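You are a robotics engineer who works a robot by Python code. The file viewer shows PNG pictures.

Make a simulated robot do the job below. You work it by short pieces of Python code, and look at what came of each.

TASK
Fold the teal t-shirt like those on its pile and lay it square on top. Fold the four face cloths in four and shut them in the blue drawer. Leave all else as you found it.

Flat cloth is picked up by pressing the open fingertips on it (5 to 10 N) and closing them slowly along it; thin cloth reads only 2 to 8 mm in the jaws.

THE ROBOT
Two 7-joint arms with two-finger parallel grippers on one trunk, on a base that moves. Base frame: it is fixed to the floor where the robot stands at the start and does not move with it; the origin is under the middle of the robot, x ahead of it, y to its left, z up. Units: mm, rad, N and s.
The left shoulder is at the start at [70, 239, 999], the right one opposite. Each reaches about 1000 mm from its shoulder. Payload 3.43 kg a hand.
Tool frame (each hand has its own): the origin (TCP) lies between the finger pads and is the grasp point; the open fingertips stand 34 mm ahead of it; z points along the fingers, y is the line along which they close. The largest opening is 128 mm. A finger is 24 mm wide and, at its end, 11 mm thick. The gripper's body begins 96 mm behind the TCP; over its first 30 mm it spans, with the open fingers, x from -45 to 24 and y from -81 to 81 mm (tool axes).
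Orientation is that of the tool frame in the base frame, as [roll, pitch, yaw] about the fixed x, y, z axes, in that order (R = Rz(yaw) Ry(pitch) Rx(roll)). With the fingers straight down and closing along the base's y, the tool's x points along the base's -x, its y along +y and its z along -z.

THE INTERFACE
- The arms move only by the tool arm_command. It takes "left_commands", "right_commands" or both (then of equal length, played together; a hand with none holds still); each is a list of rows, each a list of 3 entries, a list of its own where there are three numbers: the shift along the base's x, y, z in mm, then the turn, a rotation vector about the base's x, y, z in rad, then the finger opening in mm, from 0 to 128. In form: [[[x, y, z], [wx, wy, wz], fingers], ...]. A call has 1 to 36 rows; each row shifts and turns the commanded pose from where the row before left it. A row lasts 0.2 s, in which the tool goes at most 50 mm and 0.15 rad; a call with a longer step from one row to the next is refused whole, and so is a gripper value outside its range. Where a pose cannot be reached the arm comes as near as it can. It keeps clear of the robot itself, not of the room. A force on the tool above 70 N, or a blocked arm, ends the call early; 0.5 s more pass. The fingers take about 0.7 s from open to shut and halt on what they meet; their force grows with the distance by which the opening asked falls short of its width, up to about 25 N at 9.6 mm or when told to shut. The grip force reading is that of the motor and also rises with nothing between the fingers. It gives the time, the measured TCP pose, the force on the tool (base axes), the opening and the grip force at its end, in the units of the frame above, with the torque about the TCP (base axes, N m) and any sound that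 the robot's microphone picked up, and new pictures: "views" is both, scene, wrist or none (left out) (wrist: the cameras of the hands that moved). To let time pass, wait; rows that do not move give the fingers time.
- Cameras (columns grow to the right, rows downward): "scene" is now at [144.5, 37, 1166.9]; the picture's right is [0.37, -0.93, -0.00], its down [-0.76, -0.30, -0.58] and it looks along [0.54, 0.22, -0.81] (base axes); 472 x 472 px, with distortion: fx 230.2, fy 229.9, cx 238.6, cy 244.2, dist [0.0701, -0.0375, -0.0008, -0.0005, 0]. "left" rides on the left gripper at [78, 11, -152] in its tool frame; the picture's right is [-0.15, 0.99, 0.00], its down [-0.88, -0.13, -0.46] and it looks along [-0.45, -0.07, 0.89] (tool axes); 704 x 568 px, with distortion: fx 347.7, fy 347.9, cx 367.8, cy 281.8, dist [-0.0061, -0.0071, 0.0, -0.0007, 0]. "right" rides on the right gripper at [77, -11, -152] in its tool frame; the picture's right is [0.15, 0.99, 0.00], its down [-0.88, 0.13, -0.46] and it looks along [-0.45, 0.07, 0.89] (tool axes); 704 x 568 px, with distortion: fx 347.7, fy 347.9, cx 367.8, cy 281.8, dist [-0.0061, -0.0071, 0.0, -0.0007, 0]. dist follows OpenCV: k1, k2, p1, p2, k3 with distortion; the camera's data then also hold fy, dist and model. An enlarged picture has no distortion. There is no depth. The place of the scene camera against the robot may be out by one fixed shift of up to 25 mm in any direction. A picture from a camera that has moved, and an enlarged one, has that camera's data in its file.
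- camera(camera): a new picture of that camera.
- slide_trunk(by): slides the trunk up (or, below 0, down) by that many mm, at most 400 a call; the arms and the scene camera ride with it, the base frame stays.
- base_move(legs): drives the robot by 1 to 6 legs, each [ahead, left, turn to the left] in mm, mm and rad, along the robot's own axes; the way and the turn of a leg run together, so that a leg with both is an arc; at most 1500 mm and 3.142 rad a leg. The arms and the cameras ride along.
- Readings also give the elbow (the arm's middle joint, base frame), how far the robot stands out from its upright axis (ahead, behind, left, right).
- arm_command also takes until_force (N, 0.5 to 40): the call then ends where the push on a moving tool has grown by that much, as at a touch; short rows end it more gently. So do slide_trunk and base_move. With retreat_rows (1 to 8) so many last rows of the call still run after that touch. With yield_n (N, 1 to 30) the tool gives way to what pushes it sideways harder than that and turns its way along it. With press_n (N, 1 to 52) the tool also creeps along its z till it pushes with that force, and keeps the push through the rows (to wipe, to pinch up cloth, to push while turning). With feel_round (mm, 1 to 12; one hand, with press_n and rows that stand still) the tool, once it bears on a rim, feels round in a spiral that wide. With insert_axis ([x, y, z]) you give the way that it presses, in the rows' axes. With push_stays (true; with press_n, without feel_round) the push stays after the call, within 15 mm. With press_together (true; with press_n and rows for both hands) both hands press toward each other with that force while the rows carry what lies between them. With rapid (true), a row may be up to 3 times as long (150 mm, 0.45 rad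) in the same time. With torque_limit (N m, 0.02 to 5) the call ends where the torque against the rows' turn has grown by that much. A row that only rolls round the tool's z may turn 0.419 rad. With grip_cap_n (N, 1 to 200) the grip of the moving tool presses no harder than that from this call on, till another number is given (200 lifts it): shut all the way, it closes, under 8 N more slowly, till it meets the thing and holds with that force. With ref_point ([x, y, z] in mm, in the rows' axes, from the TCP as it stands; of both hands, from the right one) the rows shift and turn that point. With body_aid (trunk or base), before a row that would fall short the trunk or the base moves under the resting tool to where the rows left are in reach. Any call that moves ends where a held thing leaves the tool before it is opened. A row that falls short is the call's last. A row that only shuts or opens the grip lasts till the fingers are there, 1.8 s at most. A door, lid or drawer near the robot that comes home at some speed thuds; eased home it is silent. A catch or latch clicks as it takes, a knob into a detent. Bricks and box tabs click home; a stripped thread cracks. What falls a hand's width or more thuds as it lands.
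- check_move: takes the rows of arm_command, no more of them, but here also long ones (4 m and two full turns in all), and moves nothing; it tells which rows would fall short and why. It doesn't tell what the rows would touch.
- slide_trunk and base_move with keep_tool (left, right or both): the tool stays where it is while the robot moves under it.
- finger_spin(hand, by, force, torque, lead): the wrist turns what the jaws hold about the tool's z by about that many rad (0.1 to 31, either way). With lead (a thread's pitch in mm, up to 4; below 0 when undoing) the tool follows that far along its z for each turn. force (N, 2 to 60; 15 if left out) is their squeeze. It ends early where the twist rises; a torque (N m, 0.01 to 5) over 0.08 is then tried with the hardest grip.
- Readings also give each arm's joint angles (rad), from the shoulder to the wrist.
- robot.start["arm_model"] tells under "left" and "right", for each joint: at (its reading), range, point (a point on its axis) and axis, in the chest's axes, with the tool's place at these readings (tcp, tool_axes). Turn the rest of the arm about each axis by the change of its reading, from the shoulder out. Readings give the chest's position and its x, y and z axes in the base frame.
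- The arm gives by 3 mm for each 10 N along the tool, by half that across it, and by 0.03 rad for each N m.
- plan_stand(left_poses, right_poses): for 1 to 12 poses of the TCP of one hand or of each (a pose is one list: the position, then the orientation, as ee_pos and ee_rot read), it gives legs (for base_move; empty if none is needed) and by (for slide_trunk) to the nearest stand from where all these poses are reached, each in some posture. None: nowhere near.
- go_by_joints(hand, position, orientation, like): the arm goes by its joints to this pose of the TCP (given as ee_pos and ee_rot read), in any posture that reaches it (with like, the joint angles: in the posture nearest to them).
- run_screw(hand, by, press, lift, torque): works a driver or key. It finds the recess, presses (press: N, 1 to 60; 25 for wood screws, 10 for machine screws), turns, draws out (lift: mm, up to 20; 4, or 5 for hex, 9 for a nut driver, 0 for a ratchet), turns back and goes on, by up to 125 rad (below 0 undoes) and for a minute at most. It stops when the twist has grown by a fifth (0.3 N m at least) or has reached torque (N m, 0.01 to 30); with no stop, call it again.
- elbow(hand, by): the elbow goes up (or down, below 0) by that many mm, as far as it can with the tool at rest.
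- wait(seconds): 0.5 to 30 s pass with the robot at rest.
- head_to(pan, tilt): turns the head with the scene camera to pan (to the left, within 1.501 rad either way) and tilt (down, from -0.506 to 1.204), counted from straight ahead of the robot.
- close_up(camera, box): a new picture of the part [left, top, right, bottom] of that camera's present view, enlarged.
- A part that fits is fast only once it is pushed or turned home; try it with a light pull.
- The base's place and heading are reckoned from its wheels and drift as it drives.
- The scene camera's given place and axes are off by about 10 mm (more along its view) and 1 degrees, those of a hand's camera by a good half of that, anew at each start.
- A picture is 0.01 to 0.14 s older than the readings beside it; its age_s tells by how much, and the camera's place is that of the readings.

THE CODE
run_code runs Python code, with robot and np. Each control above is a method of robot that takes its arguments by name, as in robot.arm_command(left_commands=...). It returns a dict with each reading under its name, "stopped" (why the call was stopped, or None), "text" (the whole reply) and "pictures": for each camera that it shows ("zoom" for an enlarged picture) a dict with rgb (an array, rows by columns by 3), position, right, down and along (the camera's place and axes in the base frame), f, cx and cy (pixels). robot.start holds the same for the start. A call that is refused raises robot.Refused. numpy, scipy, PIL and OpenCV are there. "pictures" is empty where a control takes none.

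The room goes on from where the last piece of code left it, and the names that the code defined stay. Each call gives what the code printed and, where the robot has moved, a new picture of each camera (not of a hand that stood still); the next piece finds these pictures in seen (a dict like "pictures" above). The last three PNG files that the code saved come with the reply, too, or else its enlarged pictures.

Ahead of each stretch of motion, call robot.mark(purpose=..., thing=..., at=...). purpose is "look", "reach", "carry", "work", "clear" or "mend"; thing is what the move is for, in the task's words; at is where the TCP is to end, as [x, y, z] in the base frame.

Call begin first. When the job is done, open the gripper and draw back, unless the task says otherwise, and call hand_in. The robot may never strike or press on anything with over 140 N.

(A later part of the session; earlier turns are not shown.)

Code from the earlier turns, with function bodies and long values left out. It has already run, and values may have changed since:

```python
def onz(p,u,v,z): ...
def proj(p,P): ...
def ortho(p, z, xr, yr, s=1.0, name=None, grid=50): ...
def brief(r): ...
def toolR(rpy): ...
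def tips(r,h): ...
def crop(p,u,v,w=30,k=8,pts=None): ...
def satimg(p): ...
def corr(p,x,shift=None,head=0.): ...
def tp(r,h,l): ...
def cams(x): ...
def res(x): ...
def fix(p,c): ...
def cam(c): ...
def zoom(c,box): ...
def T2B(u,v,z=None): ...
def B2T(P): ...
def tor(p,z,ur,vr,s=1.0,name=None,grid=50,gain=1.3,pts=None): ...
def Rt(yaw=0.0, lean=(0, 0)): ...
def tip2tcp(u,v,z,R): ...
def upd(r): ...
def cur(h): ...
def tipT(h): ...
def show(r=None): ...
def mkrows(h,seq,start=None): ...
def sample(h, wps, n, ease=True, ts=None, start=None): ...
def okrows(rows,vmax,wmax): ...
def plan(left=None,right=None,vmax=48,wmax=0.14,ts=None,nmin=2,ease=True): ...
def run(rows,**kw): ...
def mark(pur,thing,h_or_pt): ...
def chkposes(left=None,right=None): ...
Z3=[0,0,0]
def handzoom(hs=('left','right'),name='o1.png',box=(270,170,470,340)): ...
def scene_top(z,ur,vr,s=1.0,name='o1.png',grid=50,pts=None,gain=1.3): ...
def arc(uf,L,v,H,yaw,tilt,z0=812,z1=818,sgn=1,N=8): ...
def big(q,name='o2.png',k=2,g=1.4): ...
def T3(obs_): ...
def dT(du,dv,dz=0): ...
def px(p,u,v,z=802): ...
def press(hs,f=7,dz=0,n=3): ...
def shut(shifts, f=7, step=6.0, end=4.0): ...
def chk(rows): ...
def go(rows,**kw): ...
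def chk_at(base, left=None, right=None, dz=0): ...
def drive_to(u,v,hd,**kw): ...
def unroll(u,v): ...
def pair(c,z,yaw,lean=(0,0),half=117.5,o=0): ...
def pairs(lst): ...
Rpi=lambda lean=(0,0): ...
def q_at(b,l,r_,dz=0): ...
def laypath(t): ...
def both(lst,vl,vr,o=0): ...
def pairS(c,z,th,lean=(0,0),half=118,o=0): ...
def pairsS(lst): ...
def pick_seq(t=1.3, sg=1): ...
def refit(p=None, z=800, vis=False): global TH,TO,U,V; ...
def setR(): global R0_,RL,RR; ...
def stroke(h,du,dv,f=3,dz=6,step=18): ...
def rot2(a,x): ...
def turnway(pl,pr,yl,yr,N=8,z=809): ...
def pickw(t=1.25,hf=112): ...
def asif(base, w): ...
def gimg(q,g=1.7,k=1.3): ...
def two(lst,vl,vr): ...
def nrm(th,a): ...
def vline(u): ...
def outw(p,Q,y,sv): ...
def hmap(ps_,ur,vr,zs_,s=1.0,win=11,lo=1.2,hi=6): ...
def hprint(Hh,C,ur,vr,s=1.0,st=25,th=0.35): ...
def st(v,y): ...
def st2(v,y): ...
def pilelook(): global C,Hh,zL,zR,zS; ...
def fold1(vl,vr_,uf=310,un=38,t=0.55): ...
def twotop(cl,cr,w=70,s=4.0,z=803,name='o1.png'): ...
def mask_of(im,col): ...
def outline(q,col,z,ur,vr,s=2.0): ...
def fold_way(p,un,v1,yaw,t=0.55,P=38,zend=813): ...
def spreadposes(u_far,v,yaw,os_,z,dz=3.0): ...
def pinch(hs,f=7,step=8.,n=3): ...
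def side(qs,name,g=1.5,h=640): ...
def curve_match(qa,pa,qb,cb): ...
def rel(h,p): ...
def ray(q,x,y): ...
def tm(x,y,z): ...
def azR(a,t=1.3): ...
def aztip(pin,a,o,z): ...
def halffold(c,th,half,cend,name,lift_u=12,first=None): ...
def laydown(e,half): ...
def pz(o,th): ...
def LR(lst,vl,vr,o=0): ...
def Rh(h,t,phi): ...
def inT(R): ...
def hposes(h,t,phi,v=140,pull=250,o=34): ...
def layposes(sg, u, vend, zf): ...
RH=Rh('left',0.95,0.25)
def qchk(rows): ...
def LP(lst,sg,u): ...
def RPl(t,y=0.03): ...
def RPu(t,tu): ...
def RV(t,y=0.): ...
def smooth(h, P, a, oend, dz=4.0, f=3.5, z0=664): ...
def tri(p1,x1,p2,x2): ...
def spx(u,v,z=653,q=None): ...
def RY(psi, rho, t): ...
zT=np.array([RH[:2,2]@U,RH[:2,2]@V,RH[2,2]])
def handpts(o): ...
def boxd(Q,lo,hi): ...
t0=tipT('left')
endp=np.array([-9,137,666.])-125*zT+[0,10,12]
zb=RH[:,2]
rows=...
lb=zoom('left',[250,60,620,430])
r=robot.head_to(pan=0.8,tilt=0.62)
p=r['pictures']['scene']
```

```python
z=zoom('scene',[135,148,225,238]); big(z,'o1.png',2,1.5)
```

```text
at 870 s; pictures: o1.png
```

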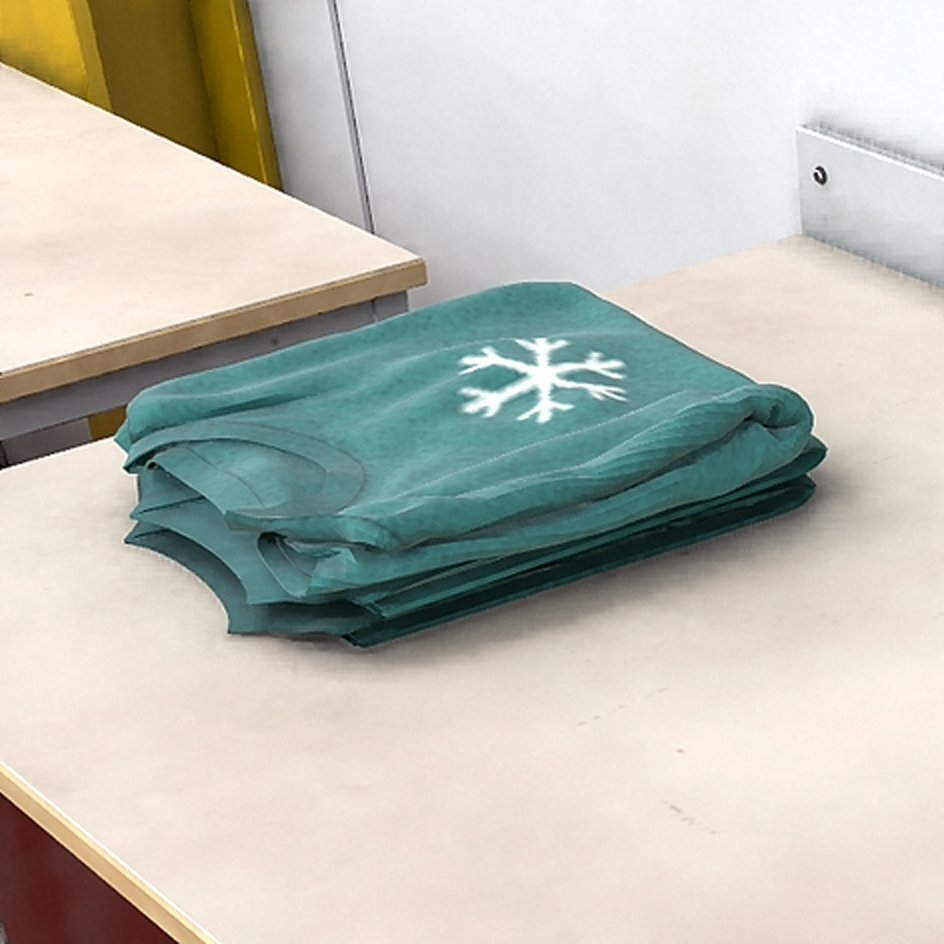

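Request:
hand_in()

```text
Handed in.
```

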